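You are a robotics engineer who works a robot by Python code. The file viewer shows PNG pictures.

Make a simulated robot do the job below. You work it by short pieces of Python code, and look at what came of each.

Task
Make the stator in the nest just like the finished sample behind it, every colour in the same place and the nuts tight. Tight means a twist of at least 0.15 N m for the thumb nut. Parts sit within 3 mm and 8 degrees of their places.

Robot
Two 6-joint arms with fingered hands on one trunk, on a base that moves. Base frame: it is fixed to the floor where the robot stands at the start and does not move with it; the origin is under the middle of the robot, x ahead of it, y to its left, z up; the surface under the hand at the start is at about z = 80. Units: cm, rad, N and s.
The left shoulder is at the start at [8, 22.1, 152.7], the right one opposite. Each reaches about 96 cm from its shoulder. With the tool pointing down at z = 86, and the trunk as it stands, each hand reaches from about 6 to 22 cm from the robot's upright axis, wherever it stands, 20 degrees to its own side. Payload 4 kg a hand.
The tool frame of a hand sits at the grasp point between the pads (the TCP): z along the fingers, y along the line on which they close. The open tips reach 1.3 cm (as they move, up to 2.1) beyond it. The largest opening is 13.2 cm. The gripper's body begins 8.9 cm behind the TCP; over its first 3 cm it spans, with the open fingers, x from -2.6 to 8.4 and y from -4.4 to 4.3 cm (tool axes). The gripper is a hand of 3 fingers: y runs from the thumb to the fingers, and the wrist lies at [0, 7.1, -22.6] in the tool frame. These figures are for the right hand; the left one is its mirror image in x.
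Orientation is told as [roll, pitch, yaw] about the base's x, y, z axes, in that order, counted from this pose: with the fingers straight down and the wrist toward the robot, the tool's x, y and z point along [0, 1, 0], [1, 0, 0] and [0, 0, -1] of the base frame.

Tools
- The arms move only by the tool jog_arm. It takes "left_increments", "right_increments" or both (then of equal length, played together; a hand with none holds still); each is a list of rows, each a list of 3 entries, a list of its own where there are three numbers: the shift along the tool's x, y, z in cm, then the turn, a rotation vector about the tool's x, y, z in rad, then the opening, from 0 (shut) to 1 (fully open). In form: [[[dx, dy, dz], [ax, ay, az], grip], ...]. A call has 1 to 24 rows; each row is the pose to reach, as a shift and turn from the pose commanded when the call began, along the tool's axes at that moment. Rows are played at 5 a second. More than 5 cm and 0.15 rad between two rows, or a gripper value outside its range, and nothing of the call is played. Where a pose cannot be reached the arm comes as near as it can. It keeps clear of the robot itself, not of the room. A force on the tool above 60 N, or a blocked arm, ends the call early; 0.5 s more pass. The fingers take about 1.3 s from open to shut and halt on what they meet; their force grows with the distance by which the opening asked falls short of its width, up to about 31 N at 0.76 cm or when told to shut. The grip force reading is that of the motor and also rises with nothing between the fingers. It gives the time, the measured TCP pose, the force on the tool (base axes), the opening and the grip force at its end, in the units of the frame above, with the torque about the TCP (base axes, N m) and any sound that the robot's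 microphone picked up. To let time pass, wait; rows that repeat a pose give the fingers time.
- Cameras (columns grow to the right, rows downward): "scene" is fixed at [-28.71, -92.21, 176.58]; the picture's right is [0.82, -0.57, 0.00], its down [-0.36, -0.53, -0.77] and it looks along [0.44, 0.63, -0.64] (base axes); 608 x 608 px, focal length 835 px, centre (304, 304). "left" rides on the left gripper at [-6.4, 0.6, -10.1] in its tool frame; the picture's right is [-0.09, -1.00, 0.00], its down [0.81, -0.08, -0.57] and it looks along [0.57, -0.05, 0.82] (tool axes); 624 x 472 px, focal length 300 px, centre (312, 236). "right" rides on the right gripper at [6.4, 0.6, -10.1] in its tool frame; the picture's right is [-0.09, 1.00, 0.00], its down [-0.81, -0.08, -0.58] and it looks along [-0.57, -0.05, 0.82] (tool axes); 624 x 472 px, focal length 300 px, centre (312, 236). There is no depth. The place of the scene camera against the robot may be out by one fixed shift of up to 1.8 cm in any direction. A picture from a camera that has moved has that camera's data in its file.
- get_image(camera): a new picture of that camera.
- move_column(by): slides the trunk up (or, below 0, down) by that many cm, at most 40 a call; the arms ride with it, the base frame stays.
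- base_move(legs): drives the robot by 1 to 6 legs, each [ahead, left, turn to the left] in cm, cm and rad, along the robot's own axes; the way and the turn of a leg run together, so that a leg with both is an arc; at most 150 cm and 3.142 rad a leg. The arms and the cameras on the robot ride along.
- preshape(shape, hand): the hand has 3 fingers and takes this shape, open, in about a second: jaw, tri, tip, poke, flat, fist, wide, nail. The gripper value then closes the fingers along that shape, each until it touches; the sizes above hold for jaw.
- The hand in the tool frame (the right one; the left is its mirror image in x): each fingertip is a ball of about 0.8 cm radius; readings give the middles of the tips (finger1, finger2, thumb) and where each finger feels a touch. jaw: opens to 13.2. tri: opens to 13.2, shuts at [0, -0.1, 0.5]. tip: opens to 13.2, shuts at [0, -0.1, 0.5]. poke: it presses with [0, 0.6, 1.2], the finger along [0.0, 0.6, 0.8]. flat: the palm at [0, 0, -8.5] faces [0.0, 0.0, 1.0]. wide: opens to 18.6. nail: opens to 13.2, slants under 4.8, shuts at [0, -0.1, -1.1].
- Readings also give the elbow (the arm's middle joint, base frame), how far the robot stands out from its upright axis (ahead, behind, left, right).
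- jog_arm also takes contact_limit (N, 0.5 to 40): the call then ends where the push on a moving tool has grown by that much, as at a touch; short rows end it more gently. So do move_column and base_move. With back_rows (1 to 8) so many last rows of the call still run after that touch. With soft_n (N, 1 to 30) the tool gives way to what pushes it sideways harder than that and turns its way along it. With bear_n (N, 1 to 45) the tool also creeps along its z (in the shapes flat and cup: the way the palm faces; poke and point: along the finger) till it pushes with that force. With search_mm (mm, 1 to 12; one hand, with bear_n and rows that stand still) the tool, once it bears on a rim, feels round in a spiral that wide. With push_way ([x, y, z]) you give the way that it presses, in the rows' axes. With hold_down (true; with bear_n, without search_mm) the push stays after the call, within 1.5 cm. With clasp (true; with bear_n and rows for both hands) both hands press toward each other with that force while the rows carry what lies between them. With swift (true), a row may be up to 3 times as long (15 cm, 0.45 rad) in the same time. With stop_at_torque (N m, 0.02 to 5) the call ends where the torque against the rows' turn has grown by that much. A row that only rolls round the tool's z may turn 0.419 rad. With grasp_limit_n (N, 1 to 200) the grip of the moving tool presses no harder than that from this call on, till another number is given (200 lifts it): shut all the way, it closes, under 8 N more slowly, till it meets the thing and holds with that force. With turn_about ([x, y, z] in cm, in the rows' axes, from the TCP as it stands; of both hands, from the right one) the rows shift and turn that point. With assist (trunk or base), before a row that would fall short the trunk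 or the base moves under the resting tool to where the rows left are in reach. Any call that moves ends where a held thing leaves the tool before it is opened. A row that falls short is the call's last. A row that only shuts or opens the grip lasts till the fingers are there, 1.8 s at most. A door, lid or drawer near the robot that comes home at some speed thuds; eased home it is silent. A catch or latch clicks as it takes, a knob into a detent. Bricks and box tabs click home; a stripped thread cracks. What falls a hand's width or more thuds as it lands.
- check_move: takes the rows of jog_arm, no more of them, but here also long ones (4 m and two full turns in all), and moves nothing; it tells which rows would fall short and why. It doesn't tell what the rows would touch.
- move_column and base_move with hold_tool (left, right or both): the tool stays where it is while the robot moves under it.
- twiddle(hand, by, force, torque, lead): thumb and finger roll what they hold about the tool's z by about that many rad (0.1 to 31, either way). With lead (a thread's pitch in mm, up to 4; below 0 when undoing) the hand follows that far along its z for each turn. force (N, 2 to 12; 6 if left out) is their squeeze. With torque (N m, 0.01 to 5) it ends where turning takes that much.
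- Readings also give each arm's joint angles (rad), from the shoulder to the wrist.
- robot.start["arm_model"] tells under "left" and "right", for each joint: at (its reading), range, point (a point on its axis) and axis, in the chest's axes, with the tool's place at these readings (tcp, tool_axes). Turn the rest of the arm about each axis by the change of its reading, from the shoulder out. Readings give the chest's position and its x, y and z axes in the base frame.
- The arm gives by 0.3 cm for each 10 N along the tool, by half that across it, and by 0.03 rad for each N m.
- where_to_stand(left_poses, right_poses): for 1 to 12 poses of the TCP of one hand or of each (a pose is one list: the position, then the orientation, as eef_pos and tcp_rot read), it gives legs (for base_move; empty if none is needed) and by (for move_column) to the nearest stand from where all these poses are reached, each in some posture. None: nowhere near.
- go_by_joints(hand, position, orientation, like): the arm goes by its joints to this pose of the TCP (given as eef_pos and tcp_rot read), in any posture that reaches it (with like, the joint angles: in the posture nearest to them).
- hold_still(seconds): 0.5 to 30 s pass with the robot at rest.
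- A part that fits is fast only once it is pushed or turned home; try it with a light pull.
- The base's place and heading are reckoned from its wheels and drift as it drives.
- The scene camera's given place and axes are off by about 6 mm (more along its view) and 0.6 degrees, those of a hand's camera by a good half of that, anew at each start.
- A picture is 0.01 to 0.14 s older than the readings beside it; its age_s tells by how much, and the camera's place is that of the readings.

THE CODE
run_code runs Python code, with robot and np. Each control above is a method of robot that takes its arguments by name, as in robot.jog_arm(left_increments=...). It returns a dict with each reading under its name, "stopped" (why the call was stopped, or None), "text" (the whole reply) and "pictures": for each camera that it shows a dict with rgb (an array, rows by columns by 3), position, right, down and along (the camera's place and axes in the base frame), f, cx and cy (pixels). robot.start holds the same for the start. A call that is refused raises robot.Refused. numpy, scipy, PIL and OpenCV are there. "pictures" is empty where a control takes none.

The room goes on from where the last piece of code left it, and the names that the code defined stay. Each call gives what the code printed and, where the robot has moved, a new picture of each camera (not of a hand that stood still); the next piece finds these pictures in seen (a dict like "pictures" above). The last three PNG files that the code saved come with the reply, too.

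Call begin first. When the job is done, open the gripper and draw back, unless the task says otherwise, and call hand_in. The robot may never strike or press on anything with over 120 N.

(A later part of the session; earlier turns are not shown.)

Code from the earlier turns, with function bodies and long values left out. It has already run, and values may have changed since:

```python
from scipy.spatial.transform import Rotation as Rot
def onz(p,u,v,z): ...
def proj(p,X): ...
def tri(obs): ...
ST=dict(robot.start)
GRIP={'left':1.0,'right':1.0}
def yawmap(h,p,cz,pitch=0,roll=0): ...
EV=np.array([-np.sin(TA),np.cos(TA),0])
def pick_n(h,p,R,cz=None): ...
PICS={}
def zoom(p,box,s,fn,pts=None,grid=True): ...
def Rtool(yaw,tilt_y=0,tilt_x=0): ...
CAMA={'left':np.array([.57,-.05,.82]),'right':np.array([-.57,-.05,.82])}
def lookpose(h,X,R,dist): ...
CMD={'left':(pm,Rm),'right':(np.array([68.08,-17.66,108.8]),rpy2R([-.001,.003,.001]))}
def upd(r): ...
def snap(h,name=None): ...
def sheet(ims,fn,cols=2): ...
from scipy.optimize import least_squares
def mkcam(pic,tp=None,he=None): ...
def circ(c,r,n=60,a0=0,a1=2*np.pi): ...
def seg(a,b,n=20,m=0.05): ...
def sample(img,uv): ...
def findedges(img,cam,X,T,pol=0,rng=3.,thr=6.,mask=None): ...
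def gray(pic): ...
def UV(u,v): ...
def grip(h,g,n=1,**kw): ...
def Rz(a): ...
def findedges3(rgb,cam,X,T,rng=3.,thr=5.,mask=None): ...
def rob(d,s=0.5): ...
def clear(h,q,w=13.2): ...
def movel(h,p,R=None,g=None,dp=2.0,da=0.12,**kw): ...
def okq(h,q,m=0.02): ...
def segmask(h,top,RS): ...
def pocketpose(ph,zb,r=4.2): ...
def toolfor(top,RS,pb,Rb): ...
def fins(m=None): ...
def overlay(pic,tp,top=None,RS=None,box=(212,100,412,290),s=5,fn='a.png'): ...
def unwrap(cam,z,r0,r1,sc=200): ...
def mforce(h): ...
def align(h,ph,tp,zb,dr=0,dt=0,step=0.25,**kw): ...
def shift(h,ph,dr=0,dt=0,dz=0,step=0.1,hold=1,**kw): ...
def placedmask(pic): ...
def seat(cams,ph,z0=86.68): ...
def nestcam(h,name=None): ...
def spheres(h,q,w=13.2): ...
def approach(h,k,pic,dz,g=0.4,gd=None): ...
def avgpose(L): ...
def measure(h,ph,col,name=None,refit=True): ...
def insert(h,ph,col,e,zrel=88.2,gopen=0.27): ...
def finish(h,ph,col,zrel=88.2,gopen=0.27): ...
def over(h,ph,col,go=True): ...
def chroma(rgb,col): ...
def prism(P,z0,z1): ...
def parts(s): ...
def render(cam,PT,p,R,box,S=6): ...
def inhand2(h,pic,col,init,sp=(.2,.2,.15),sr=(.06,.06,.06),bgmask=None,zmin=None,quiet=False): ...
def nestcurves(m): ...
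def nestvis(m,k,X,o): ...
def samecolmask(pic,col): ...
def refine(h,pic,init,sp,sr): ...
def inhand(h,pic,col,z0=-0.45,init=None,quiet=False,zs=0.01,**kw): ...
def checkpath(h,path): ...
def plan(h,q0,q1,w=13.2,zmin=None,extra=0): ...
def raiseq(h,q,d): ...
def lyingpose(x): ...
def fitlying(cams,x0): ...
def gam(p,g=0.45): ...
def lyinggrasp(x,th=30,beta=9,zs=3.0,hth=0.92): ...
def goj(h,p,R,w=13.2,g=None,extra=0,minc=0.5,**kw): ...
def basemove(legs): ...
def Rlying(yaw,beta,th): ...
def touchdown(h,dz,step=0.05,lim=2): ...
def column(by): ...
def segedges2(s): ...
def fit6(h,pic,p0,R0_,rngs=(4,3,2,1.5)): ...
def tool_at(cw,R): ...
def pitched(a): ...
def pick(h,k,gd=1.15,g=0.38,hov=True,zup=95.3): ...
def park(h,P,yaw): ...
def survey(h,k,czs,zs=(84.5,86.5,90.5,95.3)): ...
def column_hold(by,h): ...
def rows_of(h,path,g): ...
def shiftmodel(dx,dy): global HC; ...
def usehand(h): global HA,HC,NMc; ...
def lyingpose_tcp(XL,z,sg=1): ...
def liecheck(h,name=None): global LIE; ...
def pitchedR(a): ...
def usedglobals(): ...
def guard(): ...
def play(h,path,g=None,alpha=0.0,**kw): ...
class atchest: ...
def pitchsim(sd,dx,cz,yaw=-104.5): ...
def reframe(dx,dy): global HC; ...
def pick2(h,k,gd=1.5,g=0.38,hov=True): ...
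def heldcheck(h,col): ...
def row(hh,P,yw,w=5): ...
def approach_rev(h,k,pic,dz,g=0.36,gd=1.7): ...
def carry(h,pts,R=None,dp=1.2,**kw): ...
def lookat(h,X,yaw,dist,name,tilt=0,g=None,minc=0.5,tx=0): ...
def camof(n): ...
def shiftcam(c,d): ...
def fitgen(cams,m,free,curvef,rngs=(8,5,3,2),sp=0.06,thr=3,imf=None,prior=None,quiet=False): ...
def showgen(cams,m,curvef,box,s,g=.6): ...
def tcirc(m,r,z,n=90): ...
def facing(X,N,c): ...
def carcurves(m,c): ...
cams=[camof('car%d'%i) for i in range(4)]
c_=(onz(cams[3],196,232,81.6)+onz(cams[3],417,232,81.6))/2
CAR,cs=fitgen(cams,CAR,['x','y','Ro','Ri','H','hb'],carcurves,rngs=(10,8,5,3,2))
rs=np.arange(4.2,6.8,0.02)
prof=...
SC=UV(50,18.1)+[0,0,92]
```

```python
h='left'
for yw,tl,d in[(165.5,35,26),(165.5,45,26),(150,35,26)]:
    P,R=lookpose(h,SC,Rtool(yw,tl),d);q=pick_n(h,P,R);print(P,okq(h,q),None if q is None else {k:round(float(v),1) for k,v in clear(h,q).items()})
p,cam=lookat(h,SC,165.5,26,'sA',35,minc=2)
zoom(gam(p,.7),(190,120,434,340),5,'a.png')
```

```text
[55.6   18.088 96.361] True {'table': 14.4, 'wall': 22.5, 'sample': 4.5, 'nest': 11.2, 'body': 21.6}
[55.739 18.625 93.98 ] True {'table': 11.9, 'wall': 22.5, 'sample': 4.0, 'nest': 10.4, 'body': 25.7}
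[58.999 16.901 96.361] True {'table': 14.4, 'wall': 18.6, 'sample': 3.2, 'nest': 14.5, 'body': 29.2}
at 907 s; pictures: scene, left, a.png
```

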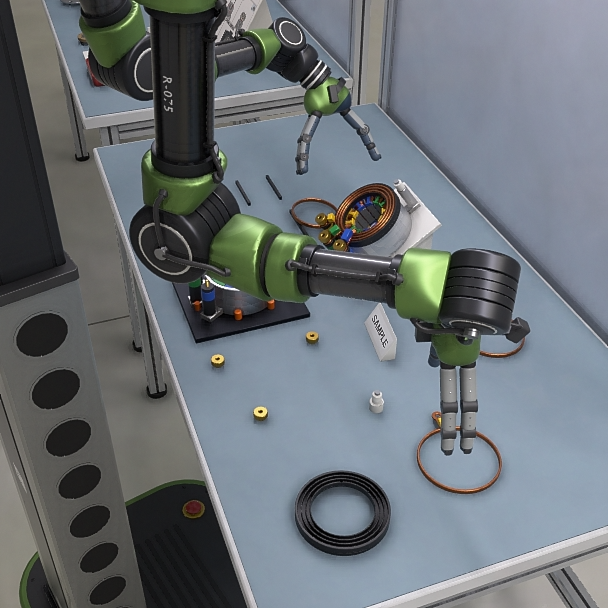

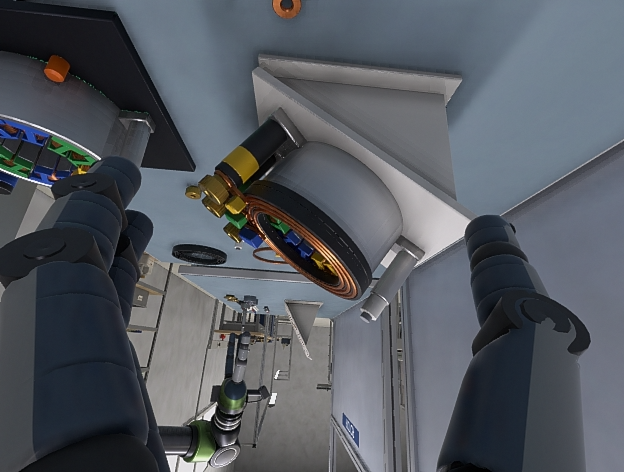

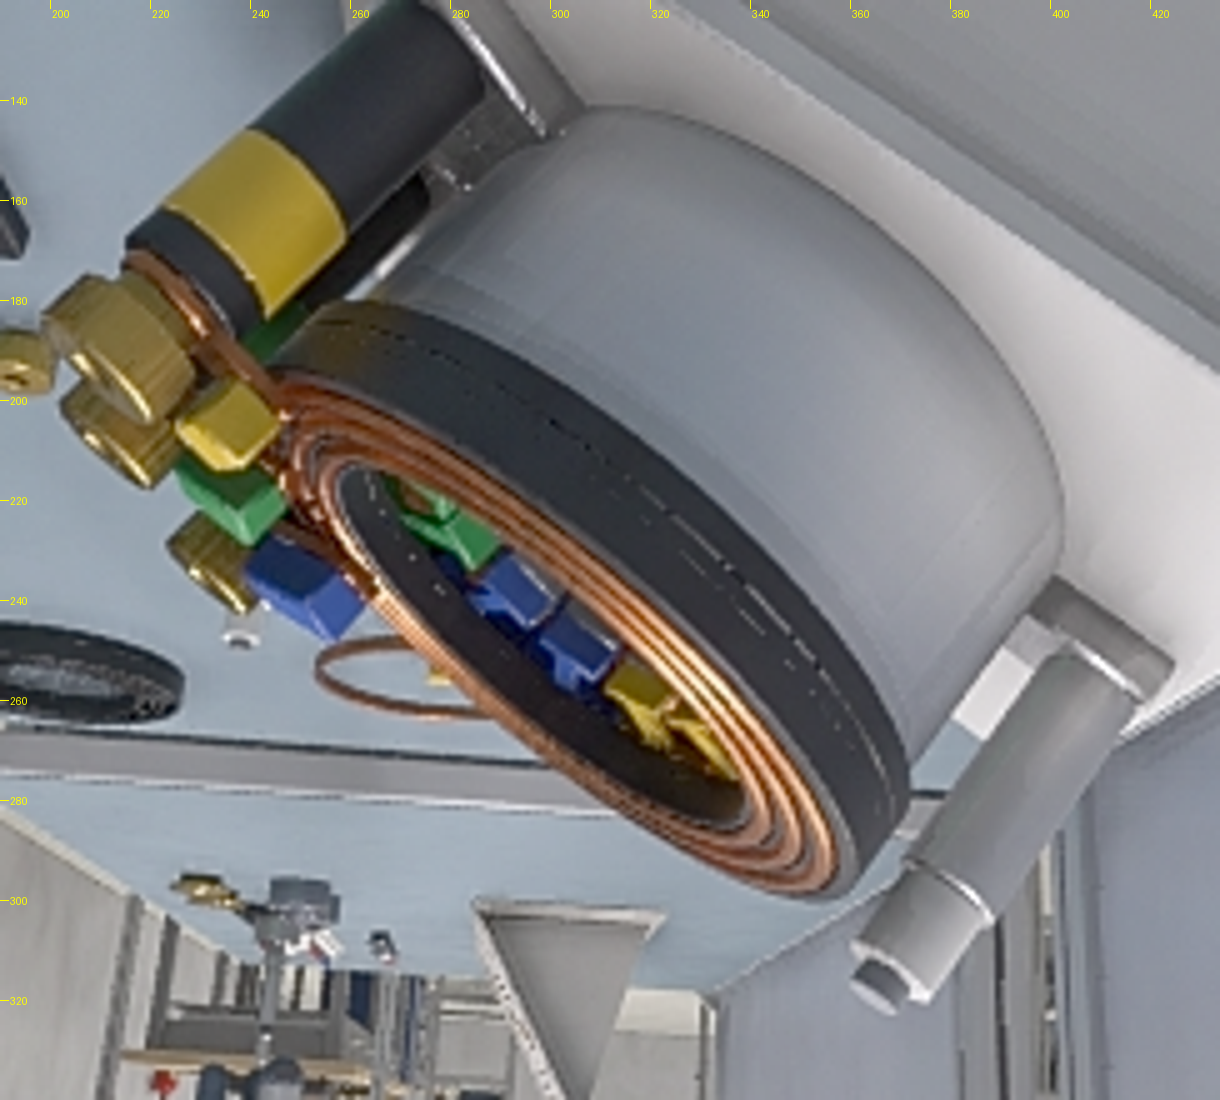

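```python
BC=np.array([55.5,24.5,80.8])
movel(h,CMD[h][0]+EV*8+[0,0,3])
for yw in(75.5,110,140,165.5):
    for tl,d in[(0,20),(20,20),(-25,20),(35,21)]:
        P,R=lookpose(h,BC,Rtool(yw,tl),d);q=pick_n(h,P,R);print(yw,tl,P.round(1),okq(h,q),None if q is None else (round(q[2],2),{k:round(float(v),1) for k,v in clear(h,q).items()}))
```

```text
75.5 0 [60.4 23.6 87.1] False None
75.5 20 [62.2 23.2 85. ] False None
75.5 -25 [57.4 24.4 88.6] True (np.float64(1.05), {'table': 6.8, 'wall': 26.7, 'sample': 3.6, 'nest': 13.9, 'body': 22.1})
75.5 35 [64.  22.8 83.4] False None
110 0 [60.1 26.6 87.1] True (np.float64(0.62), {'table': 5.7, 'wall': 20.9, 'sample': 7.6, 'nest': 20.4, 'body': 31.1})
110 20 [61.8 27.2 85. ] False None
110 -25 [57.1 25.5 88.6] True (np.float64(1.25), {'table': 6.8, 'wall': 26.0, 'sample': 4.8, 'nest': 13.7, 'body': 16.4})
110 35 [63.5 27.9 83.4] False None
140 0 [58.4 28.6 87.1] True (np.float64(0.94), {'table': 5.7, 'wall': 23.1, 'sample': 11.6, 'nest': 20.1, 'body': 24.9})
140 20 [59.6 30.  85. ] False None
140 -25 [56.4 26.2 88.6] True (np.float64(1.3), {'table': 6.8, 'wall': 24.4, 'sample': 5.7, 'nest': 13.6, 'body': 14.6})
140 35 [60.7 31.4 83.4] False None
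165.5 0 [56.4 29.4 87.1] True (np.float64(1.12), {'table': 5.7, 'wall': 24.6, 'sample': 12.3, 'nest': 17.0, 'body': 20.5})
165.5 20 [56.8 31.2 85. ] True (np.float64(0.6), {'table': 3.2, 'wall': 24.6, 'sample': 16.2, 'nest': 18.7, 'body': 30.2})
165.5 -25 [55.6 26.4 88.6] False None
165.5 35 [57.2 33.  83.4] False None
at 909 s; pictures: scene, left
```

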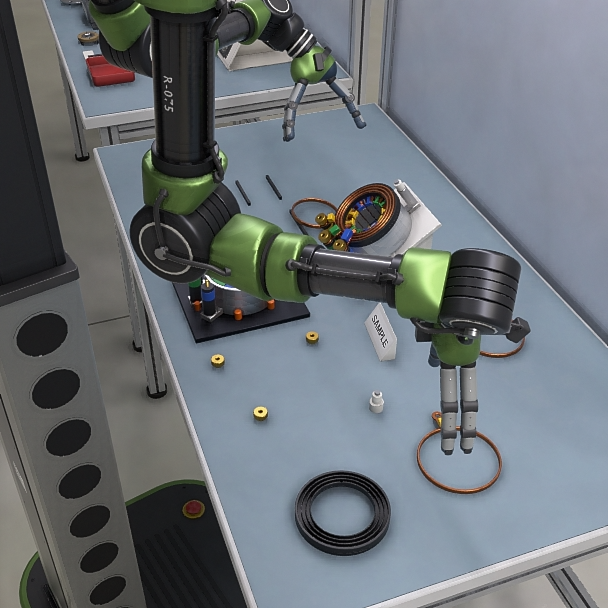

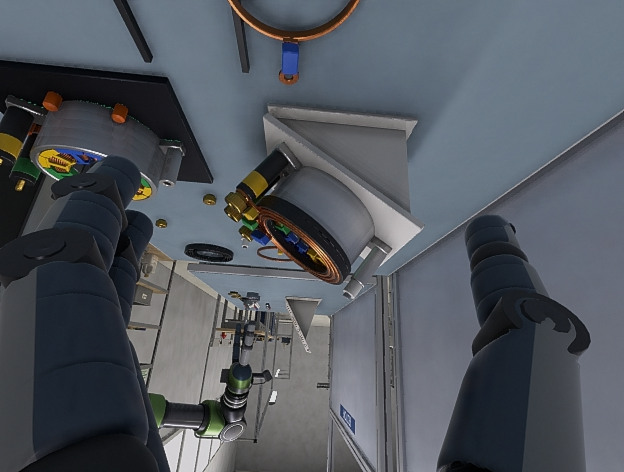

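```python
ims=[]
for nm,yw,tl,d in[('bl0',165.5,20,20),('bl1',140,-25,17),('bl2',110,0,18.5),('bl3',75.5,-25,19.5)]:
    p,cam=lookat(h,BC,yw,d,nm,tl,minc=1.5);ims.append(zoom(gam(p,.8),(180,110,444,350),3,None))
sheet(ims,'a.png')
```

```text
at 917 s; pictures: scene, left, a.png
```

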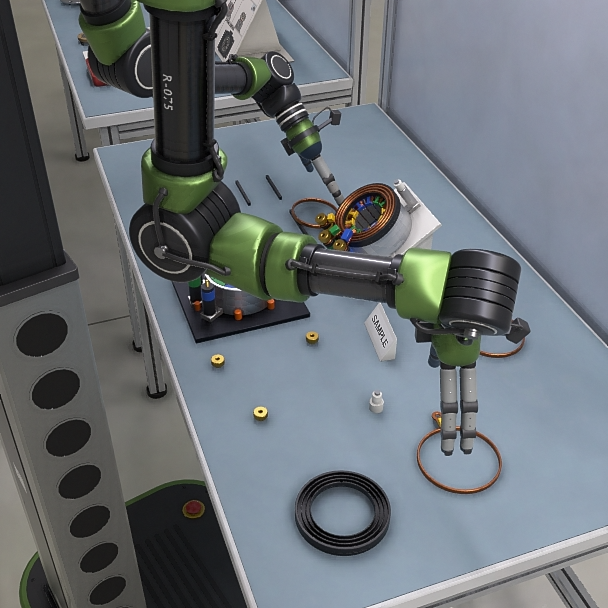

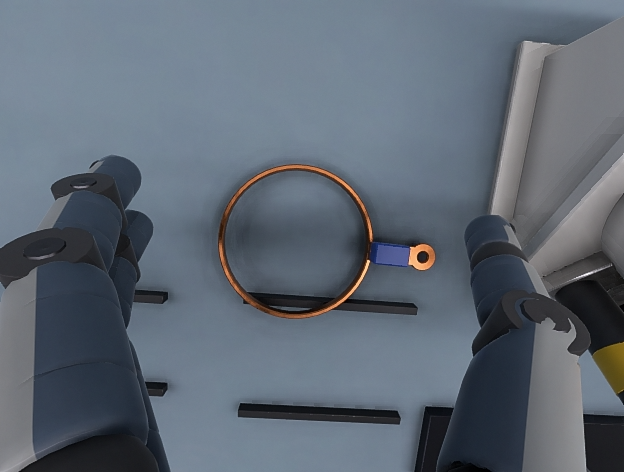

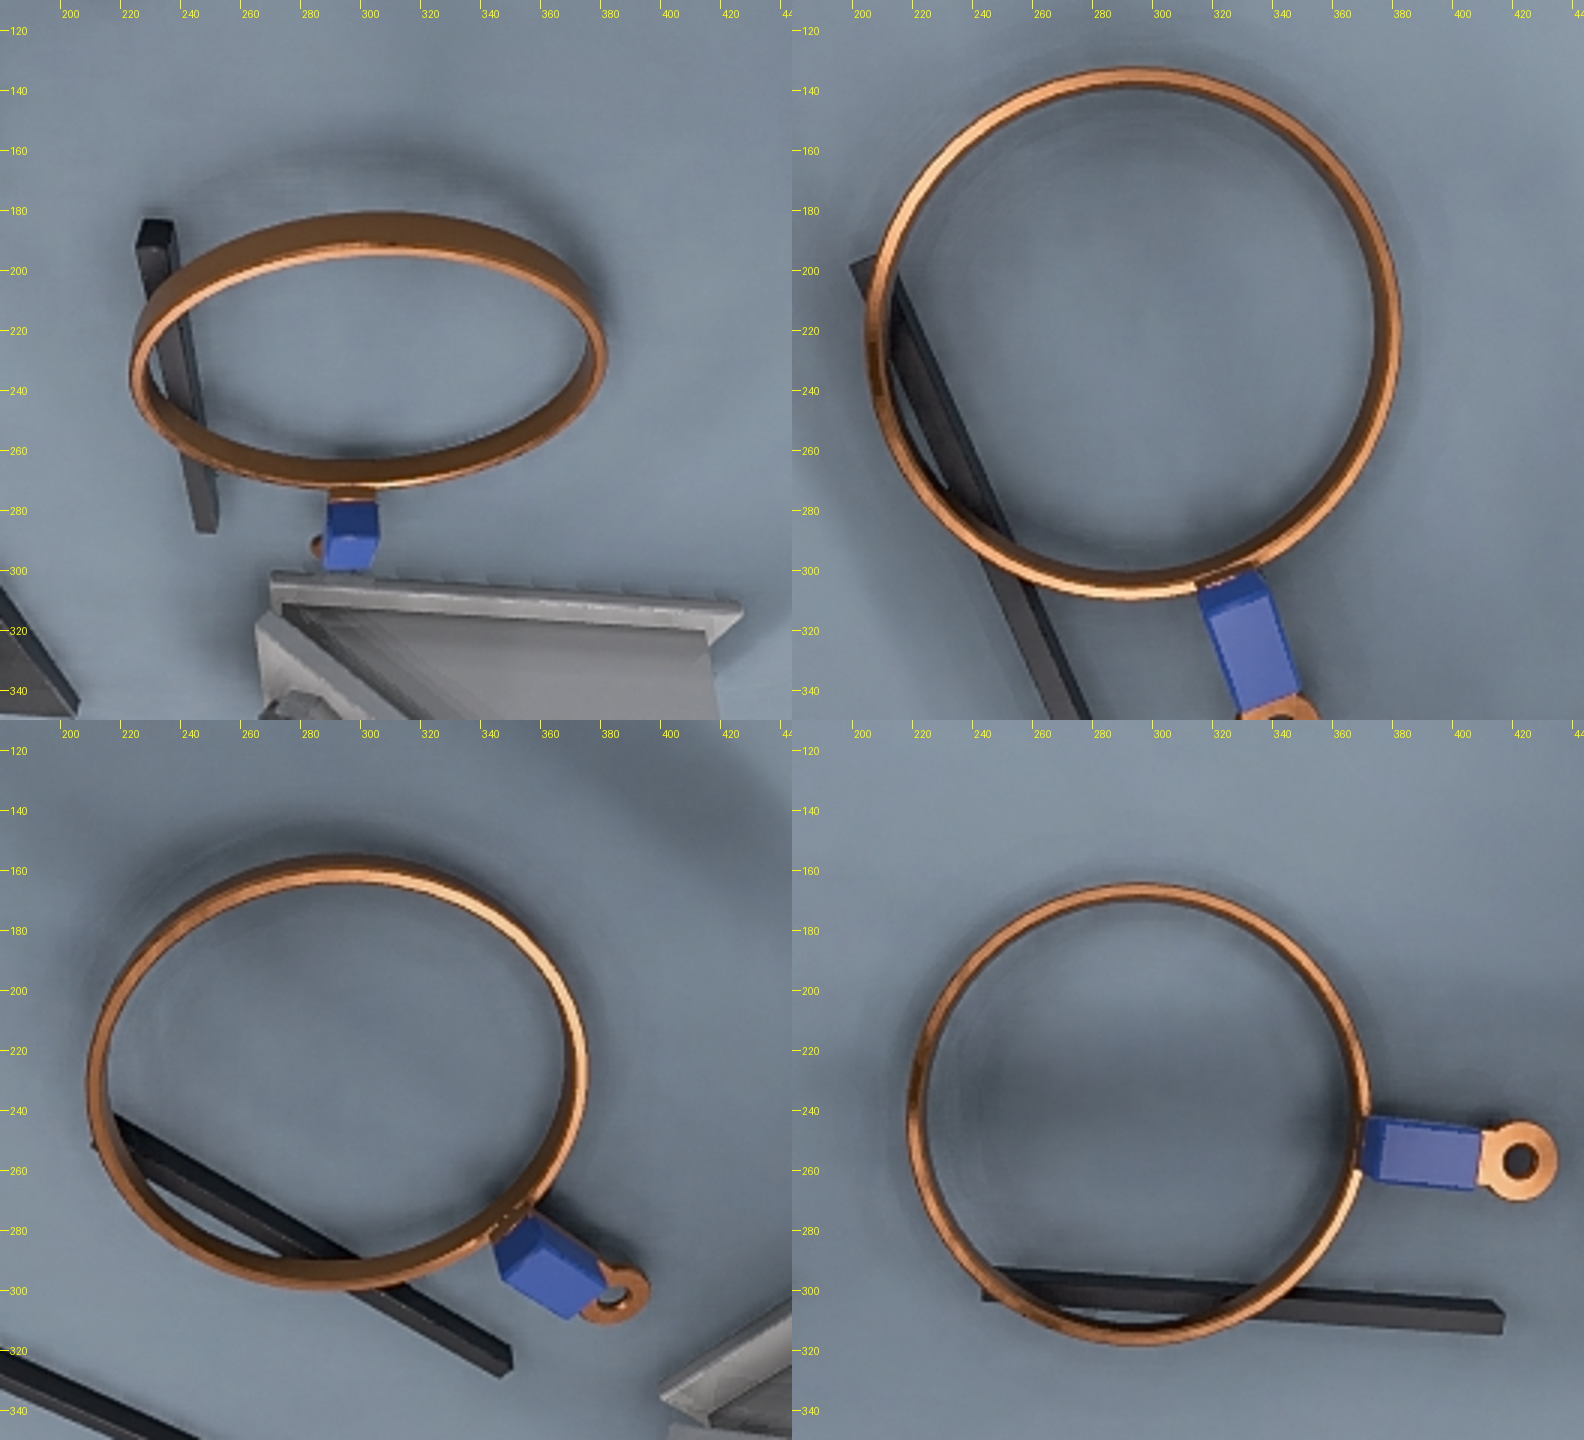

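```python
cams=[camof('bl%d'%i) for i in range(4)]
print('eye',tri([(cams[3],422.5,257),(cams[2],385.5,301.3)]))
for a,b,c_ in[((376,243.5),(358,285),(338.5,307.5)),((410,245),(381.5,297),(350,340)),((408,266.5),(369,309),(330,347)),((376,264),(347,297),(319.5,314.5))]:
    print('blk',tri([(cams[3],*a),(cams[2],*b),(cams[1],*c_)]))
def rframe(m): return np.array([m['x'],m['y'],m['z']]),Rot.from_rotvec([m.get('rx',0),m.get('ry',0),0]).as_matrix()@Rz(m['a'])
def copper(c):
    f=c['rgb'].astype(float);return (f[...,0]-f[...,2])
def ringcurves(m,c,parts_=('band','eye','blk')):
    P,R=rframe(m);o=R.T@(c['position']-P);cv={}
    def add(k,X,T,pl,vis): cv[k]=(X@R.T+P,T@R.T,pl,vis)
    def cc(r,z,n,cx=0):
        X,T=circ((cx,0,z),r,n);N=np.c_[T[:,1],-T[:,0],T[:,2]];d=o-X;return X,T,(N*d).sum(1)/np.linalg.norm(d,axis=1)
    def hid(X):
        d=o-X;hit=np.zeros(len(X),bool)
        for zz in np.linspace(m['hl'],m['hb'],5):
            Y=X+d*((zz-X[:,2])/d[:,2])[:,None];hit|=(zz>X[:,2]+.01)&(Y[:,0]>m['b0']-.25)&(Y[:,0]<m['b1']+.15)&(np.abs(Y[:,1])<m['wb']+.15)
        return hit
    if 'band' in parts_:
        ro,ri=m['R']+m['t'],m['R']-m['t'];b=0.05
        for k,r,z,pl,sg in[('ot',ro,m['H']-b,1,-1),('ob',ro,b,1,1),('it',ri,m['H']-b,-1,1),('ib',ri,b,-1,-1)]:
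            X,T,f=cc(r,z,72);add(k,X,T,pl,(f*sg>0.0)&~hid(X)&~((X[:,0]>0)&(np.abs(X[:,1])<1.2)))
    if 'eye' in parts_:
        X,T,f=cc(m['re'],m['hl'],24,m['xe']);add('et',X,T,1,(f<0.05)&(X[:,0]>m['xe']-.35)&~hid(X))
        X,T,f=cc(m['re'],m['hl']-m['tl'],24,m['xe']);add('eb',X,T,1,(f>0.05)&(X[:,0]>m['xe']-.35)&~hid(X))
        X,T,f=cc(m['rh'],m['hl'],12,m['xe']);add('ht',X,T,-1,(f>0.0)&~hid(X))
    if 'blk' in parts_:
        C=np.array([[m['b0'],-m['wb']],[m['b1'],-m['wb']],[m['b1'],m['wb']],[m['b0'],m['wb']]]);Ns=np.array([[0,-1],[1,0],[0,1],[-1,0]])
        fc=[(o[:2]-C[i])@Ns[i]>0 for i in range(4)]
        for i in range(4):
            X,T=seg(np.r_[C[i],m['hb']],np.r_[C[(i+1)%4],m['hb']],8,.15);add('bt%d'%i,X,T,None,np.full(8,not fc[i]))
            X,T=seg(np.r_[C[i],m['hl']],np.r_[C[i],m['hb']],5,.2);add('bv%d'%i,X,T,None,np.full(5,fc[i]!=fc[i-1] and np.hypot(*(o[:2]-C[i]))>4))
    return cv
```

```text
eye (array([53.025, 17.389, 81.16 ]), array([0.016, 0.016]))
blk (array([54.685, 20.678, 82.511]), array([0.104, 0.093, 0.03 ]))
blk (array([54.094, 18.51 , 82.102]), array([0.132, 0.085, 0.058]))
blk (array([52.918, 18.851, 82.293]), array([0.069, 0.033, 0.066]))
blk (array([53.568, 20.897, 82.617]), array([0.1  , 0.045, 0.094]))
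at 917 s; pictures: none, as the robot has not moved
```

```python
c_=onz(cams[3],295,241,81.3);print(c_)
a_=np.arctan2(17.39-c_[1],53.03-c_[0])
RB=dict(x=c_[0],y=c_[1],z=80.4,rx=0.0,ry=0.0,a=a_,R=4.8,t=0.16,H=0.85,hl=1.05,tl=0.2,xe=8.24,re=0.8,rh=0.35,b0=4.7,b1=6.9,wb=0.6,hb=2.1)
RB['ry']=0.07
RB,cs=fitgen(cams,RB,['x','y','z','rx','ry'],lambda m,c:ringcurves(m,c,('band',)),rngs=(12,8,5,3),imf=copper)
RB,cs=fitgen(cams,RB,['x','y','z','rx','ry','a','R','t','H','hl','xe','re'],lambda m,c:ringcurves(m,c,('band','eye')),rngs=(5,3,2),imf=copper)
RB,cs=fitgen(cams,RB,['x','y','z','rx','ry','a','R','t','H','hl','xe','re','rh','b0','b1','wb','hb'],ringcurves,rngs=(4,3,2,1.5),imf=copper)
sheet(showgen(cs,RB,ringcurves,(190,120,444,370),3,.8),'a.png')
```

```text
[55.52  25.434 81.3  ]
{'ot': (211, 0.24), 'ob': (51, 0.97), 'it': (54, 0.42), 'ib': (190, 1.66)}
{'x': (55.25, 0.031), 'y': (25.315, 0.032), 'z': (80.431, 0.034), 'rx': (0.083, 0.003), 'ry': (0.086, 0.003)}
{'ot': (211, 0.1), 'ob': (53, 0.52), 'it': (54, 0.18), 'ib': (203, 0.6), 'et': (41, 0.1), 'eb': (10, 0.26), 'ht': (14, 0.3)}
{'x': (55.305, 0.036), 'y': (25.385, 0.036), 'z': (80.677, 0.071), 'rx': (0.092, 0.002), 'ry': (0.079, 0.002), 'a': (-1.861, 0.001), 'R': (4.763, 0.02), 't': (0.086, 0.004), 'H': (0.879, 0.015), 'hl': (1.23, 0.04), 'xe': (8.112, 0.043), 're': (0.856, 0.011)}
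{'ot': (211, 0.11), 'ob': (53, 0.51), 'it': (54, 0.15), 'ib': (207, 0.6), 'et': (41, 0.11), 'eb': (11, 0.21), 'ht': (15, 0.09), 'bt0': (16, 0.35), 'bv0': (10, 0.19), 'bt1': (32, 0.09), 'bv1': (9, 0.18), 'bt2': (16, 0.19), 'bv2': (10, 0.81), 'bv3': (10, 0.8)}
{'x': (55.305, 0.035), 'y': (25.384, 0.036), 'z': (80.671, 0.07), 'rx': (0.092, 0.002), 'ry': (0.08, 0.002), 'a': (-1.862, 0.001), 'R': (4.764, 0.02), 't': (0.088, 0.004), 'H': (0.877, 0.012), 'hl': (1.22, 0.03), 'xe': (8.138, 0.039), 're': (0.848, 0.009), 'rh': (0.384, 0.013), 'b0': (4.556, 0.037), 'b1': (6.71, 0.032), 'wb': (0.548, 0.007), 'hb': (2.274, 0.024)}
at 917 s; pictures: a.png
```

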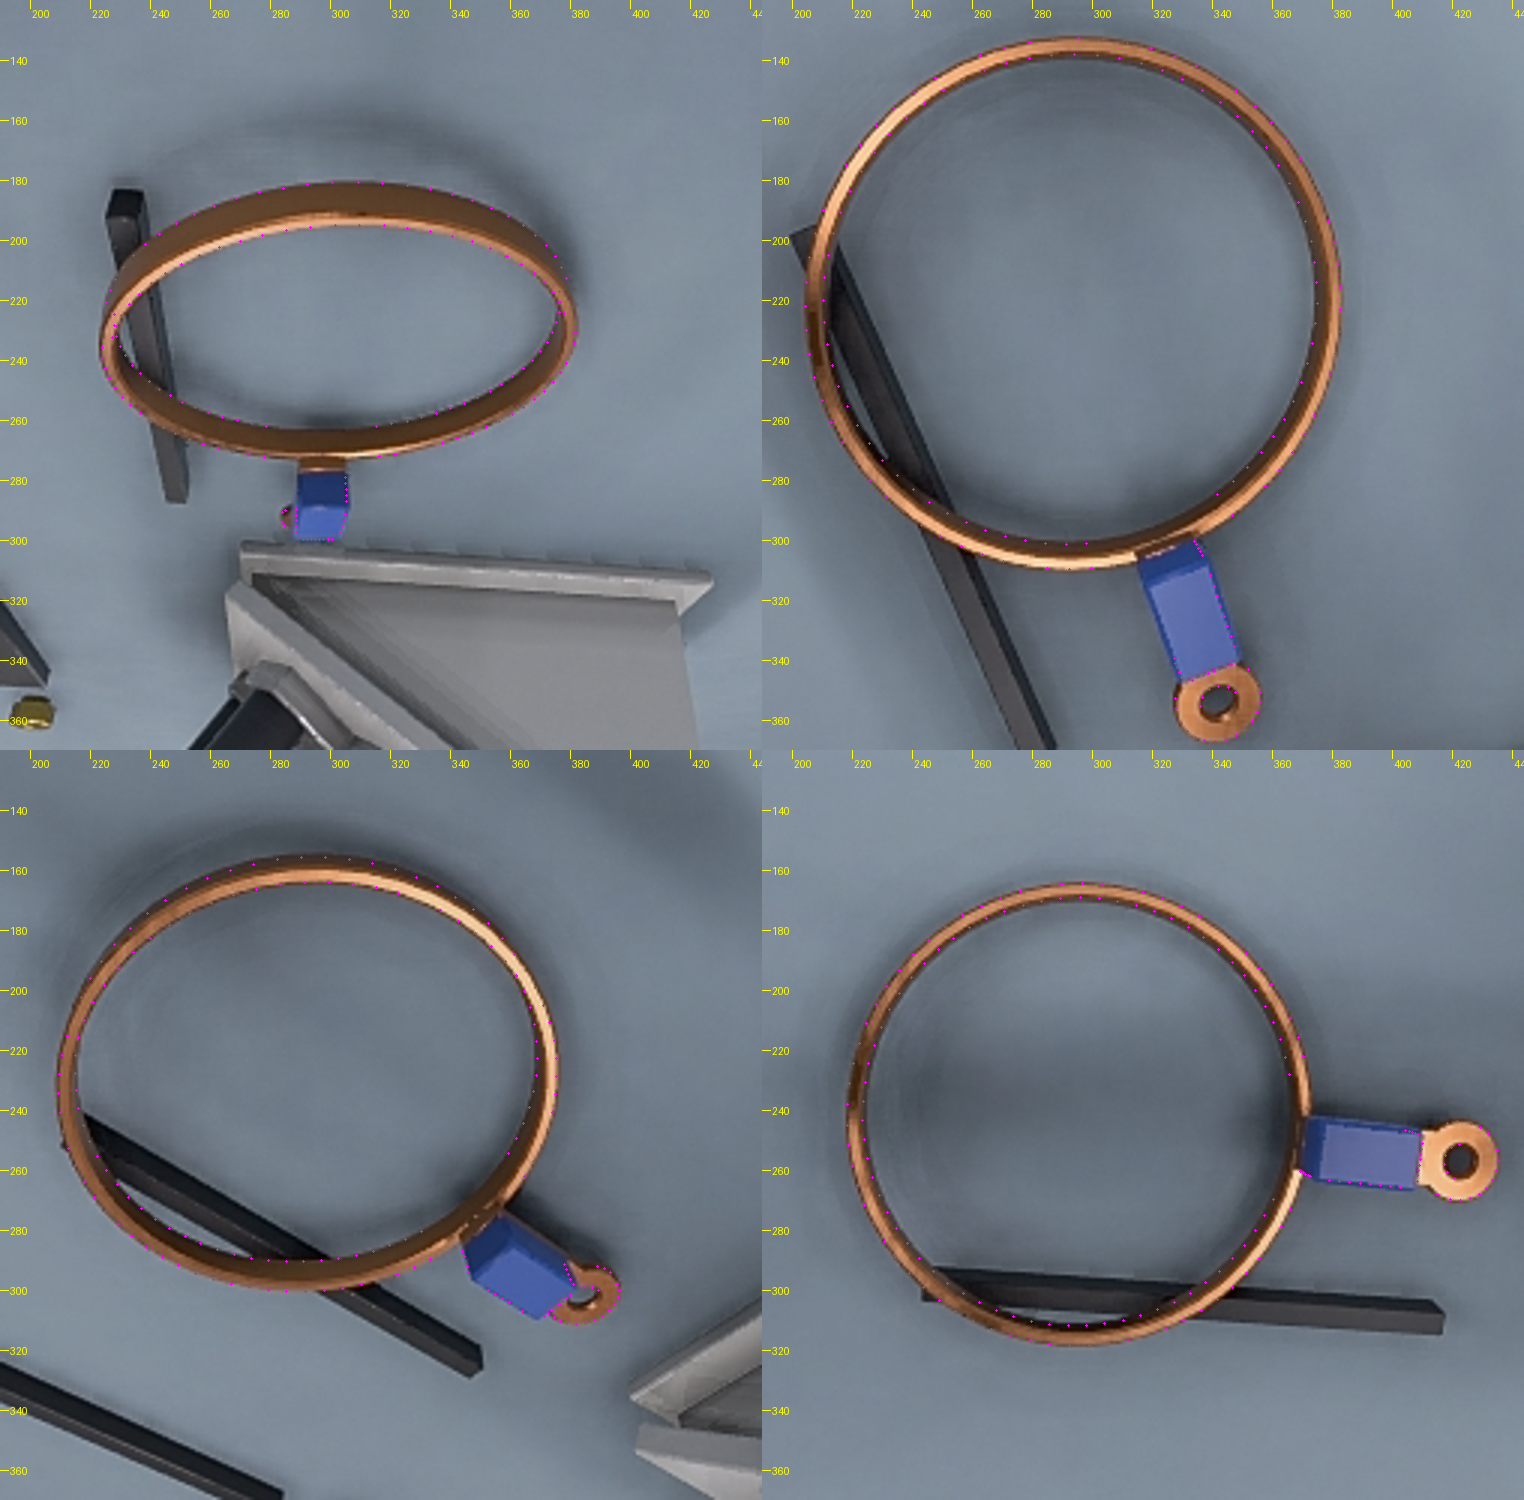

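```python
RB0=dict(RB)
goj(h,np.array([45,38,100.]),Rtool(130),extra=1)
ims=[]
for sh in('tip','tri','nail','jaw'):
    r=upd(robot.preshape(shape=sh,hand=h));GRIP[h]=1.0
    for g in(0.8,0.15,0.0):
        grip(h,g,grasp_limit_n=10);print(sh,g,ST[h+'_grip_width'],ST[h+'_fingertips'],ST.get(h+'_touch') if g==0 else '')
        if g==0.15: ims.append(zoom(gam(snap(h),.6),(170,120,460,340),2.5,None))
sheet(ims,'a.png')
```

```text
tip 0.8 10.41 [[-1.27, 6.03, 0.59], [1.14, 6.07, 0.5], [0.07, -6.07, 0.4]] 
tip 0.15 2.05 [[-1.25, 1.82, 0.52], [1.18, 1.82, 0.42], [-0.02, -1.84, 0.45]] 
tip 0.0 0.0 [[-1.17, 0.41, 0.53], [1.28, 0.46, 0.36], [-0.03, -0.28, 0.32]] [[-1.07, 1.41, 0.53], [1.0, 1.44, 0.54], [-0.01, -1.24, 0.36]]
tri 0.8 10.5 [[-1.21, 6.14, 0.52], [1.22, 6.06, 0.48], [0.05, -6.21, 0.44]] 
tri 0.15 1.97 [[-1.21, 1.86, 0.47], [1.23, 1.69, 0.5], [-0.1, -1.74, 0.48]] 
tri 0.0 0.0 [[-1.19, 0.5, 0.45], [1.19, 0.38, 0.5], [0.03, -0.44, 0.29]] [[-1.07, 1.41, 0.53], [1.0, 1.44, 0.54], [-0.01, -1.24, 0.36]]
nail 0.8 10.48 [[-1.18, 5.98, 0.57], [1.2, 5.95, 0.46], [-0.04, -6.24, 0.35]] 
nail 0.15 1.98 [[-1.13, 1.77, -1.08], [1.23, 1.88, -1.04], [0.01, -1.81, -1.2]] 
nail 0.0 0.0 [[-1.2, 0.37, -1.24], [1.21, 0.43, -1.18], [-0.01, -0.31, -1.43]] [[-1.07, 1.41, 0.53], [1.0, 1.44, 0.54], [-0.01, -1.24, 0.36]]
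jaw 0.8 10.81 [[-1.22, 5.98, 0.61], [1.22, 6.14, 0.61], [0.05, -6.1, 0.51]] 
jaw 0.15 1.89 [[-1.14, 1.82, 0.44], [1.15, 1.73, 0.6], [-0.03, -1.86, 0.4]] 
jaw 0.0 0.02 [[-1.2, 0.35, 0.38], [1.26, 0.35, 0.48], [-0.05, -0.3, 0.32]] [[-1.07, 1.41, 0.53], [1.0, 1.44, 0.54], [-0.01, -1.24, 0.36]]
at 944 s; pictures: scene, left, a.png
```

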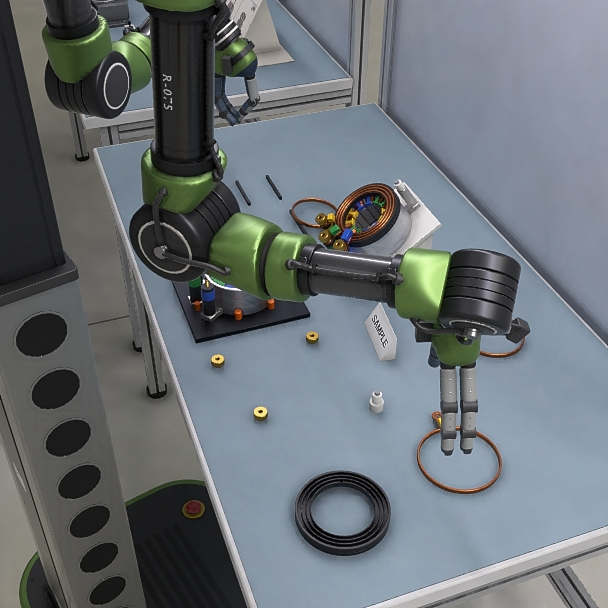

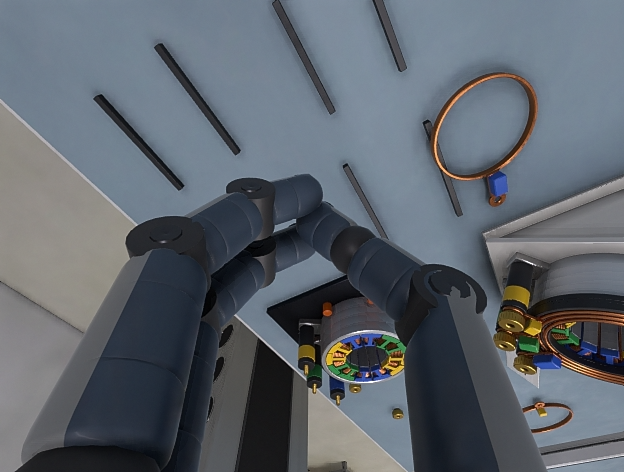

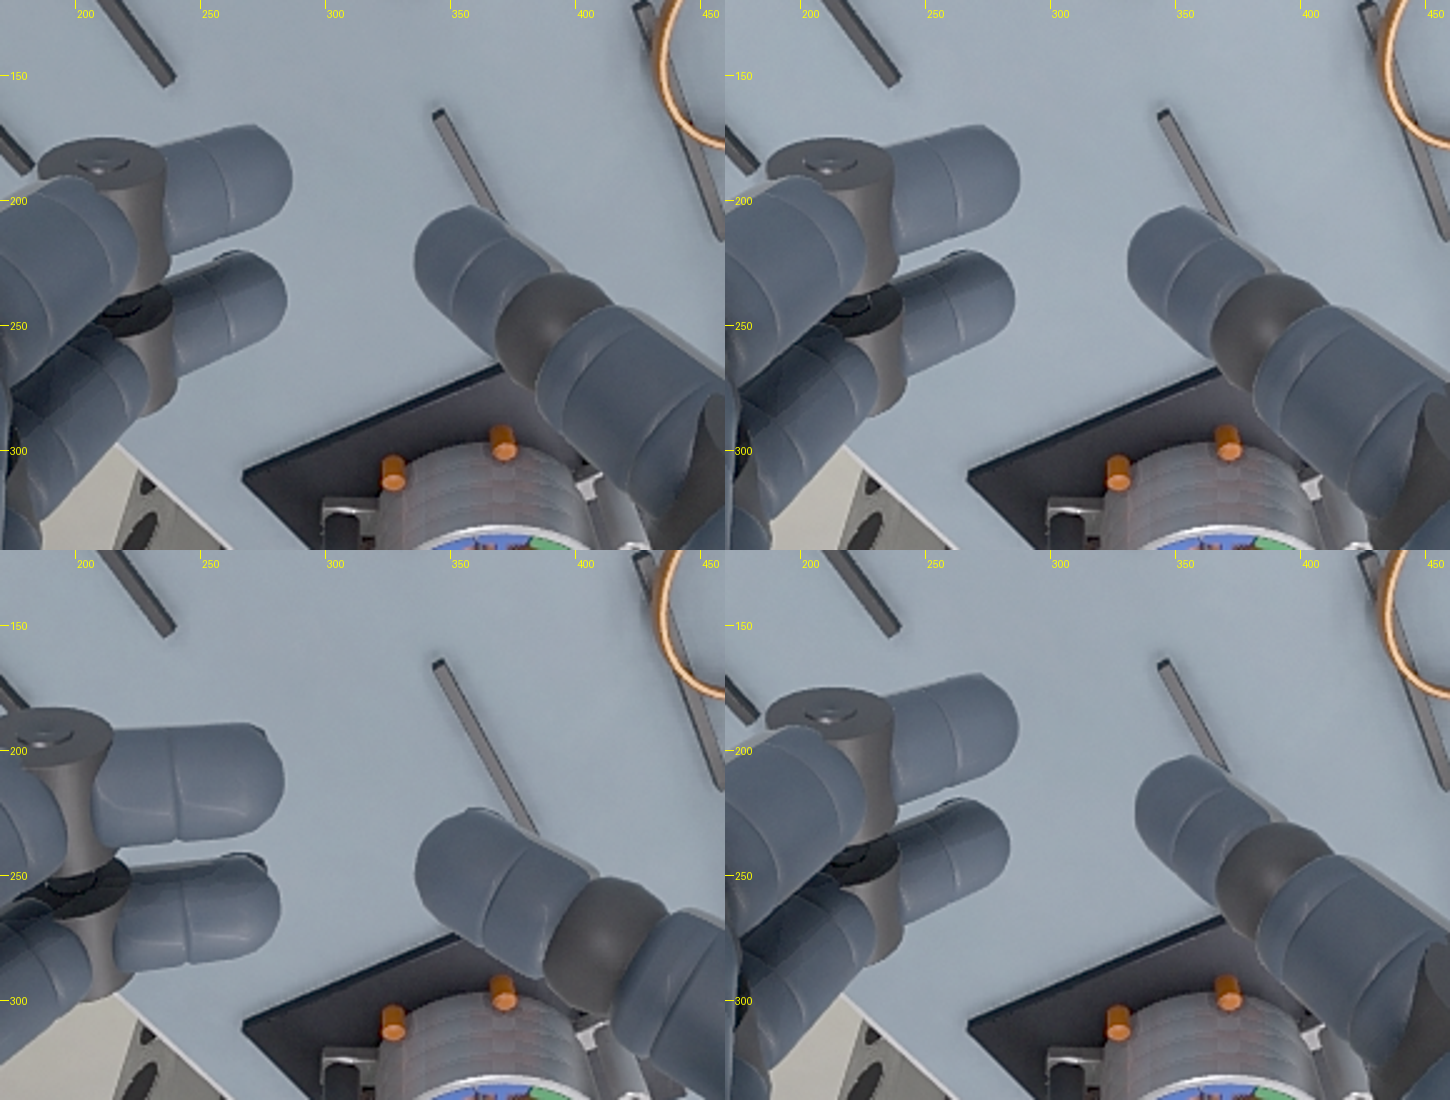

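```python
grip('left',1.0)
h='right';usehand(h)
YC=np.array([36.2,-37.5,80.8]);ims=[]
for nm,yw,tl,d in[('ye0',-108,0,20),('ye1',-20,15,19),('ye2',72,20,18),('ye3',120,0,19)]:
    p,cam=lookat(h,YC,yw,d,nm,tl,minc=1.0);ims.append(zoom(gam(p,.8),(170,90,454,350),2.7,None))
sheet(ims,'a.png')
```

```text
at 956 s; pictures: scene, right, left, a.png
```

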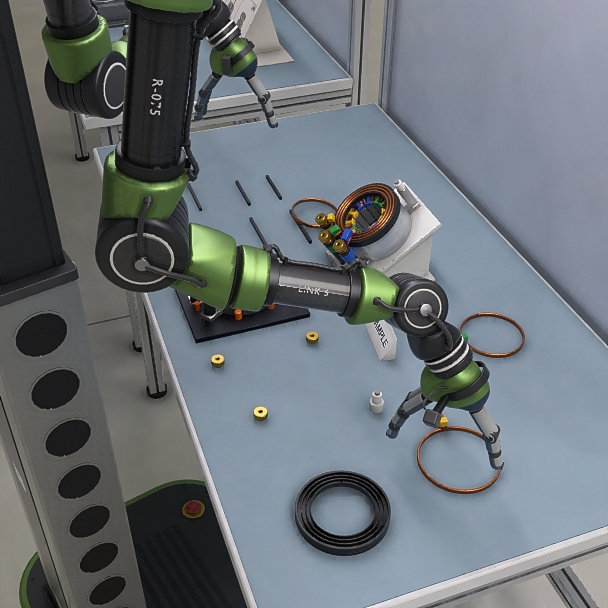

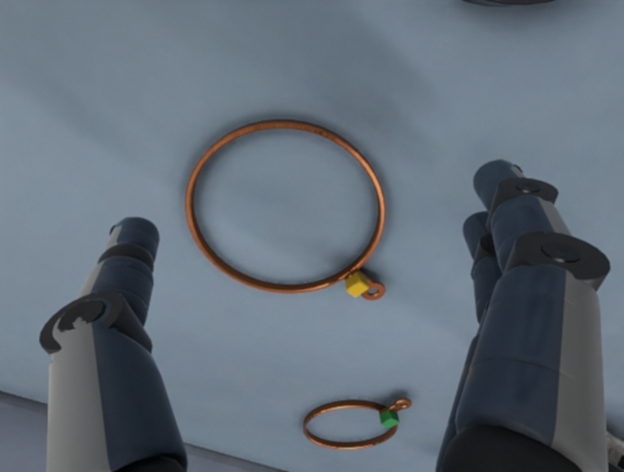

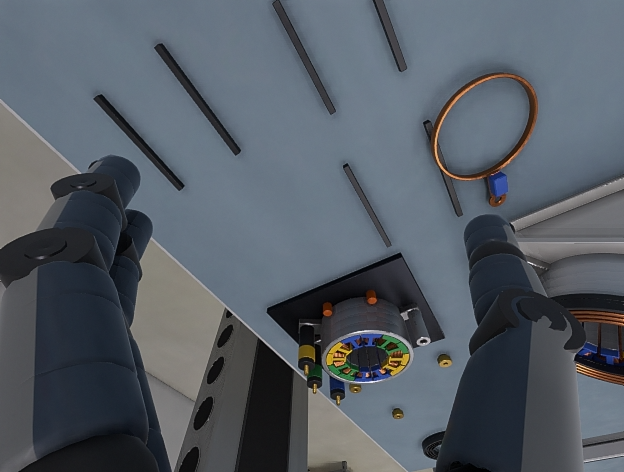

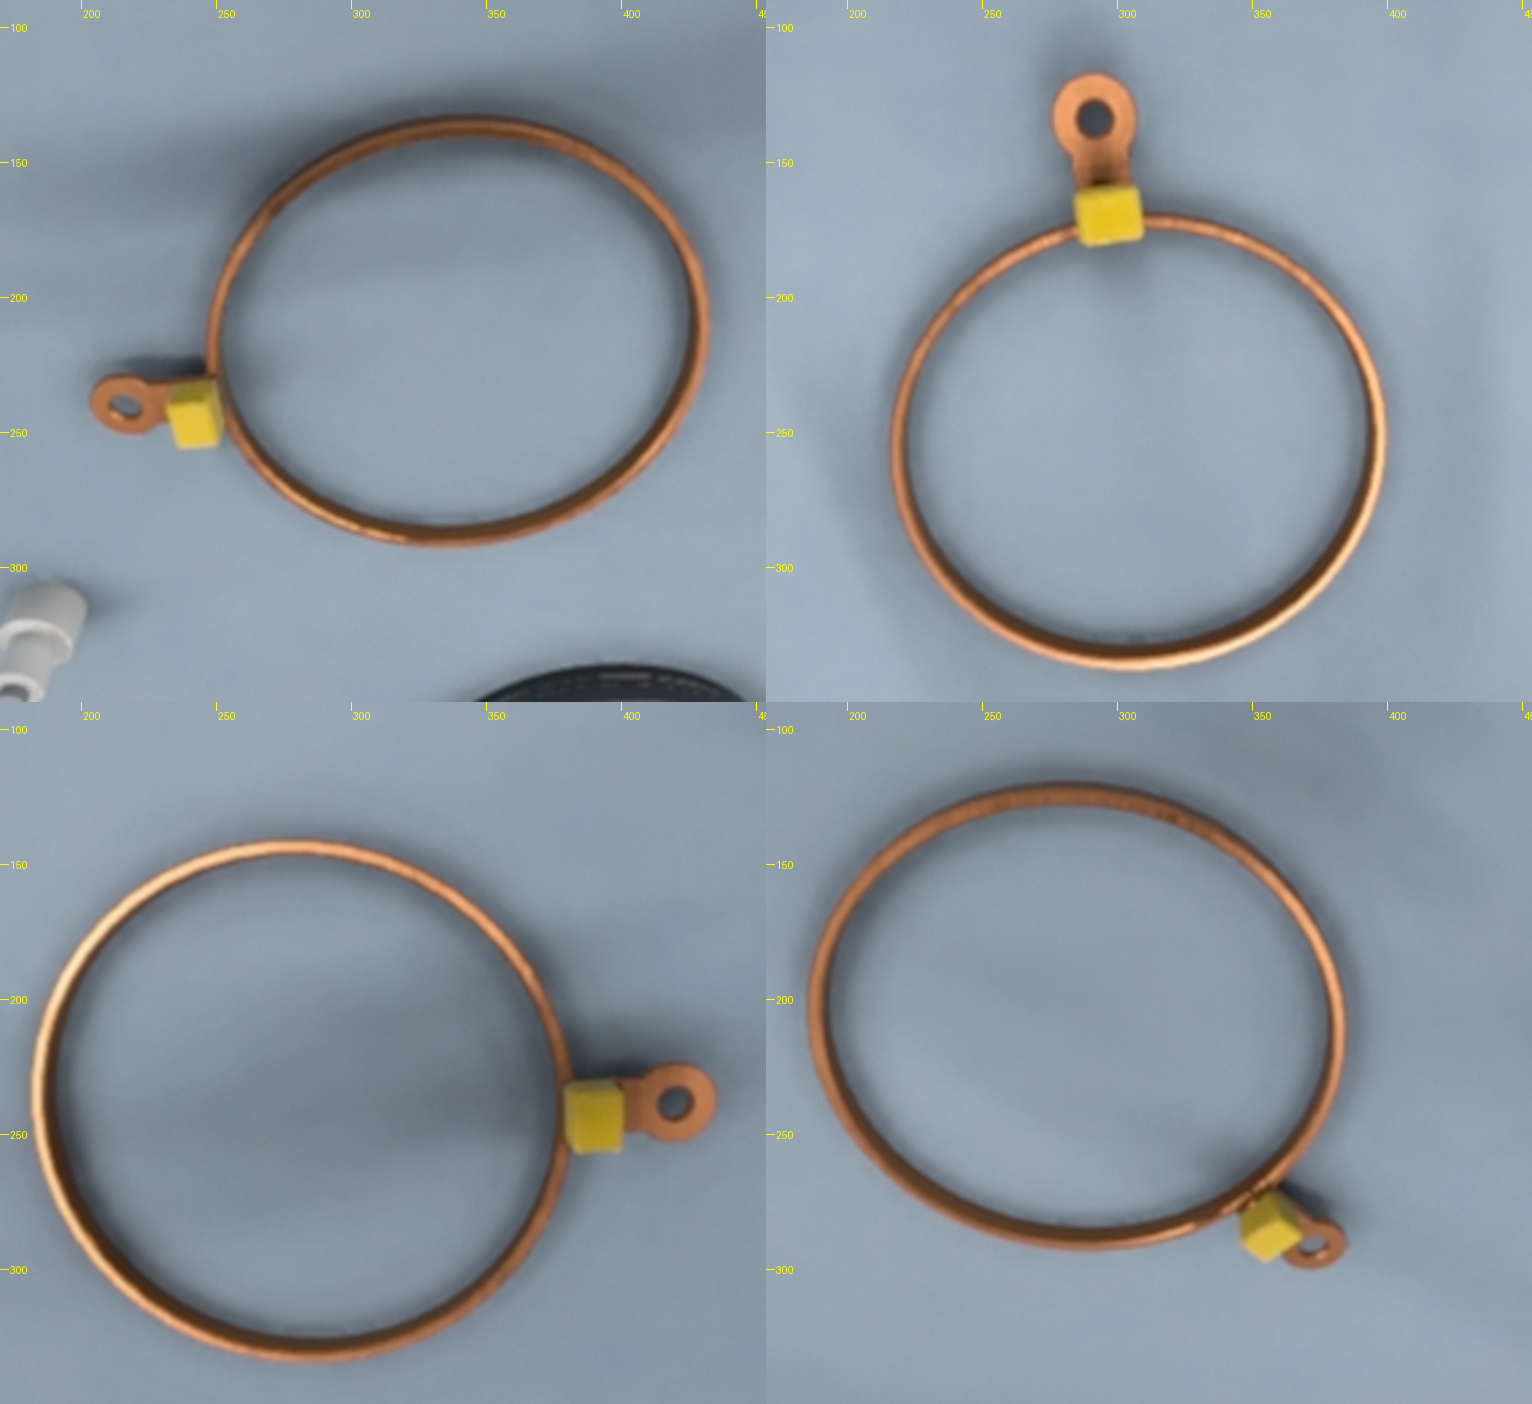

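```python
def copper(c):
    f=c['rgb'].astype(float);return f[...,0]-0.78*f[...,2]
def copn(c):
    f=c['rgb'].astype(float);return 150*(f[...,0]-f[...,2])/(f[...,0]+f[...,2]+60)
cams=[camof('ye%d'%i) for i in range(4)]
E_,_=tri([(cams[0],216.5,239.5),(cams[1],291.5,134),(cams[2],420,238.5)]);c_=onz(cams[2],282,237,80.6);print(E_,c_)
RY=dict(RB0);RY.update(x=c_[0],y=c_[1],z=80.05,rx=0.,ry=0.,a=np.arctan2(*(E_-c_)[1::-1]),R=6.0,t=0.12,H=0.9,b0=5.85,b1=6.8,xe=8.24,wb=0.58)
RY,cs=fitgen(cams,RY,['x','y'],lambda m,c:ringcurves(m,c,('band',)),rngs=(10,6,3),imf=copn)
RY,cs=fitgen(cams,RY,['x','y','a','R','t','H','hl','xe','re'],lambda m,c:ringcurves(m,c,('band','eye')),rngs=(5,3,2),imf=copn)
RY,cs=fitgen(cams,RY,['x','y','a','R','t','H','hl','xe','re','rh','b0','b1','wb','hb'],ringcurves,rngs=(3,2,1.5),imf=copn)
ims=[]
for c in cs:
    u,v=proj(c,rframe(RY)[0]+rframe(RY)[1]@[7,0,1.3]);ims+=showgen([c],RY,ringcurves,(int(u-45),int(v-40),int(u+45),int(v+40)),7,.8)
sheet(ims,'a.png')
cb=[camof('bl%d'%i) for i in range(4)]
RB,cs=fitgen(cb,RB,['x','y','z','rx','ry','a','R','t','H','hl','xe','re','rh','b0','b1','wb','hb'],ringcurves,rngs=(3,2,1.5),imf=copn)
```

```text
[ 38.525 -31.449  81.059] [ 35.508 -39.047  80.6  ]
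{'ot': (213, 0.49), 'ob': (58, 0.22), 'it': (64, 0.57), 'ib': (208, 0.41)}
{'x': (35.928, 0.031), 'y': (-39.288, 0.031)}
{'ot': (210, 0.17), 'ob': (60, 0.29), 'it': (65, 0.29), 'ib': (207, 0.36), 'et': (50, 0.18), 'eb': (13, 0.33), 'ht': (18, 0.61)}
{'x': (35.927, 0.03), 'y': (-39.298, 0.03), 'a': (1.252, 0.001), 'R': (6.033, 0.01), 't': (0.143, 0.004), 'H': (0.631, 0.018), 'hl': (0.947, 0.022), 'xe': (8.323, 0.02), 're': (0.869, 0.01)}
{'ot': (211, 0.16), 'ob': (60, 0.36), 'it': (65, 0.28), 'ib': (207, 0.37), 'et': (50, 0.11), 'eb': (13, 0.83), 'ht': (20, 0.2), 'bt0': (24, 0.31), 'bv0': (10, 0.35), 'bt1': (24, 0.1), 'bv1': (5, 0.7), 'bt2': (16, 0.19), 'bv2': (9, 0.2), 'bt3': (8, 0.09), 'bv3': (5, 0.24)}
{'x': (35.926, 0.03), 'y': (-39.299, 0.03), 'a': (1.252, 0.001), 'R': (6.036, 0.01), 't': (0.145, 0.003), 'H': (0.62, 0.014), 'hl': (0.904, 0.018), 'xe': (8.31, 0.016), 're': (0.892, 0.007), 'rh': (0.309, 0.01), 'b0': (5.923, 0.013), 'b1': (6.897, 0.014), 'wb': (0.62, 0.009), 'hb': (2.022, 0.018)}
{'ot': (211, 0.24), 'ob': (53, 0.52), 'it': (54, 0.19), 'ib': (208, 0.33), 'et': (41, 0.16), 'eb': (11, 0.37), 'ht': (15, 0.1), 'bt0': (16, 0.31), 'bv0': (10, 0.21), 'bt1': (32, 0.1), 'bv1': (10, 0.2), 'bt2': (16, 0.28), 'bv2': (8, 0.58), 'bv3': (10, 0.49)}
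{'x': (55.308, 0.036), 'y': (25.365, 0.036), 'z': (80.73, 0.07), 'rx': (0.091, 0.002), 'ry': (0.082, 0.002), 'a': (-1.861, 0.001), 'R': (4.762, 0.02), 't': (0.119, 0.003), 'H': (0.821, 0.013), 'hl': (1.118, 0.035), 'xe': (8.133, 0.041), 're': (0.888, 0.01), 'rh': (0.314, 0.013), 'b0': (4.54, 0.038), 'b1': (6.675, 0.032), 'wb': (0.546, 0.007), 'hb': (2.242, 0.024)}
at 956 s; pictures: a.png
```

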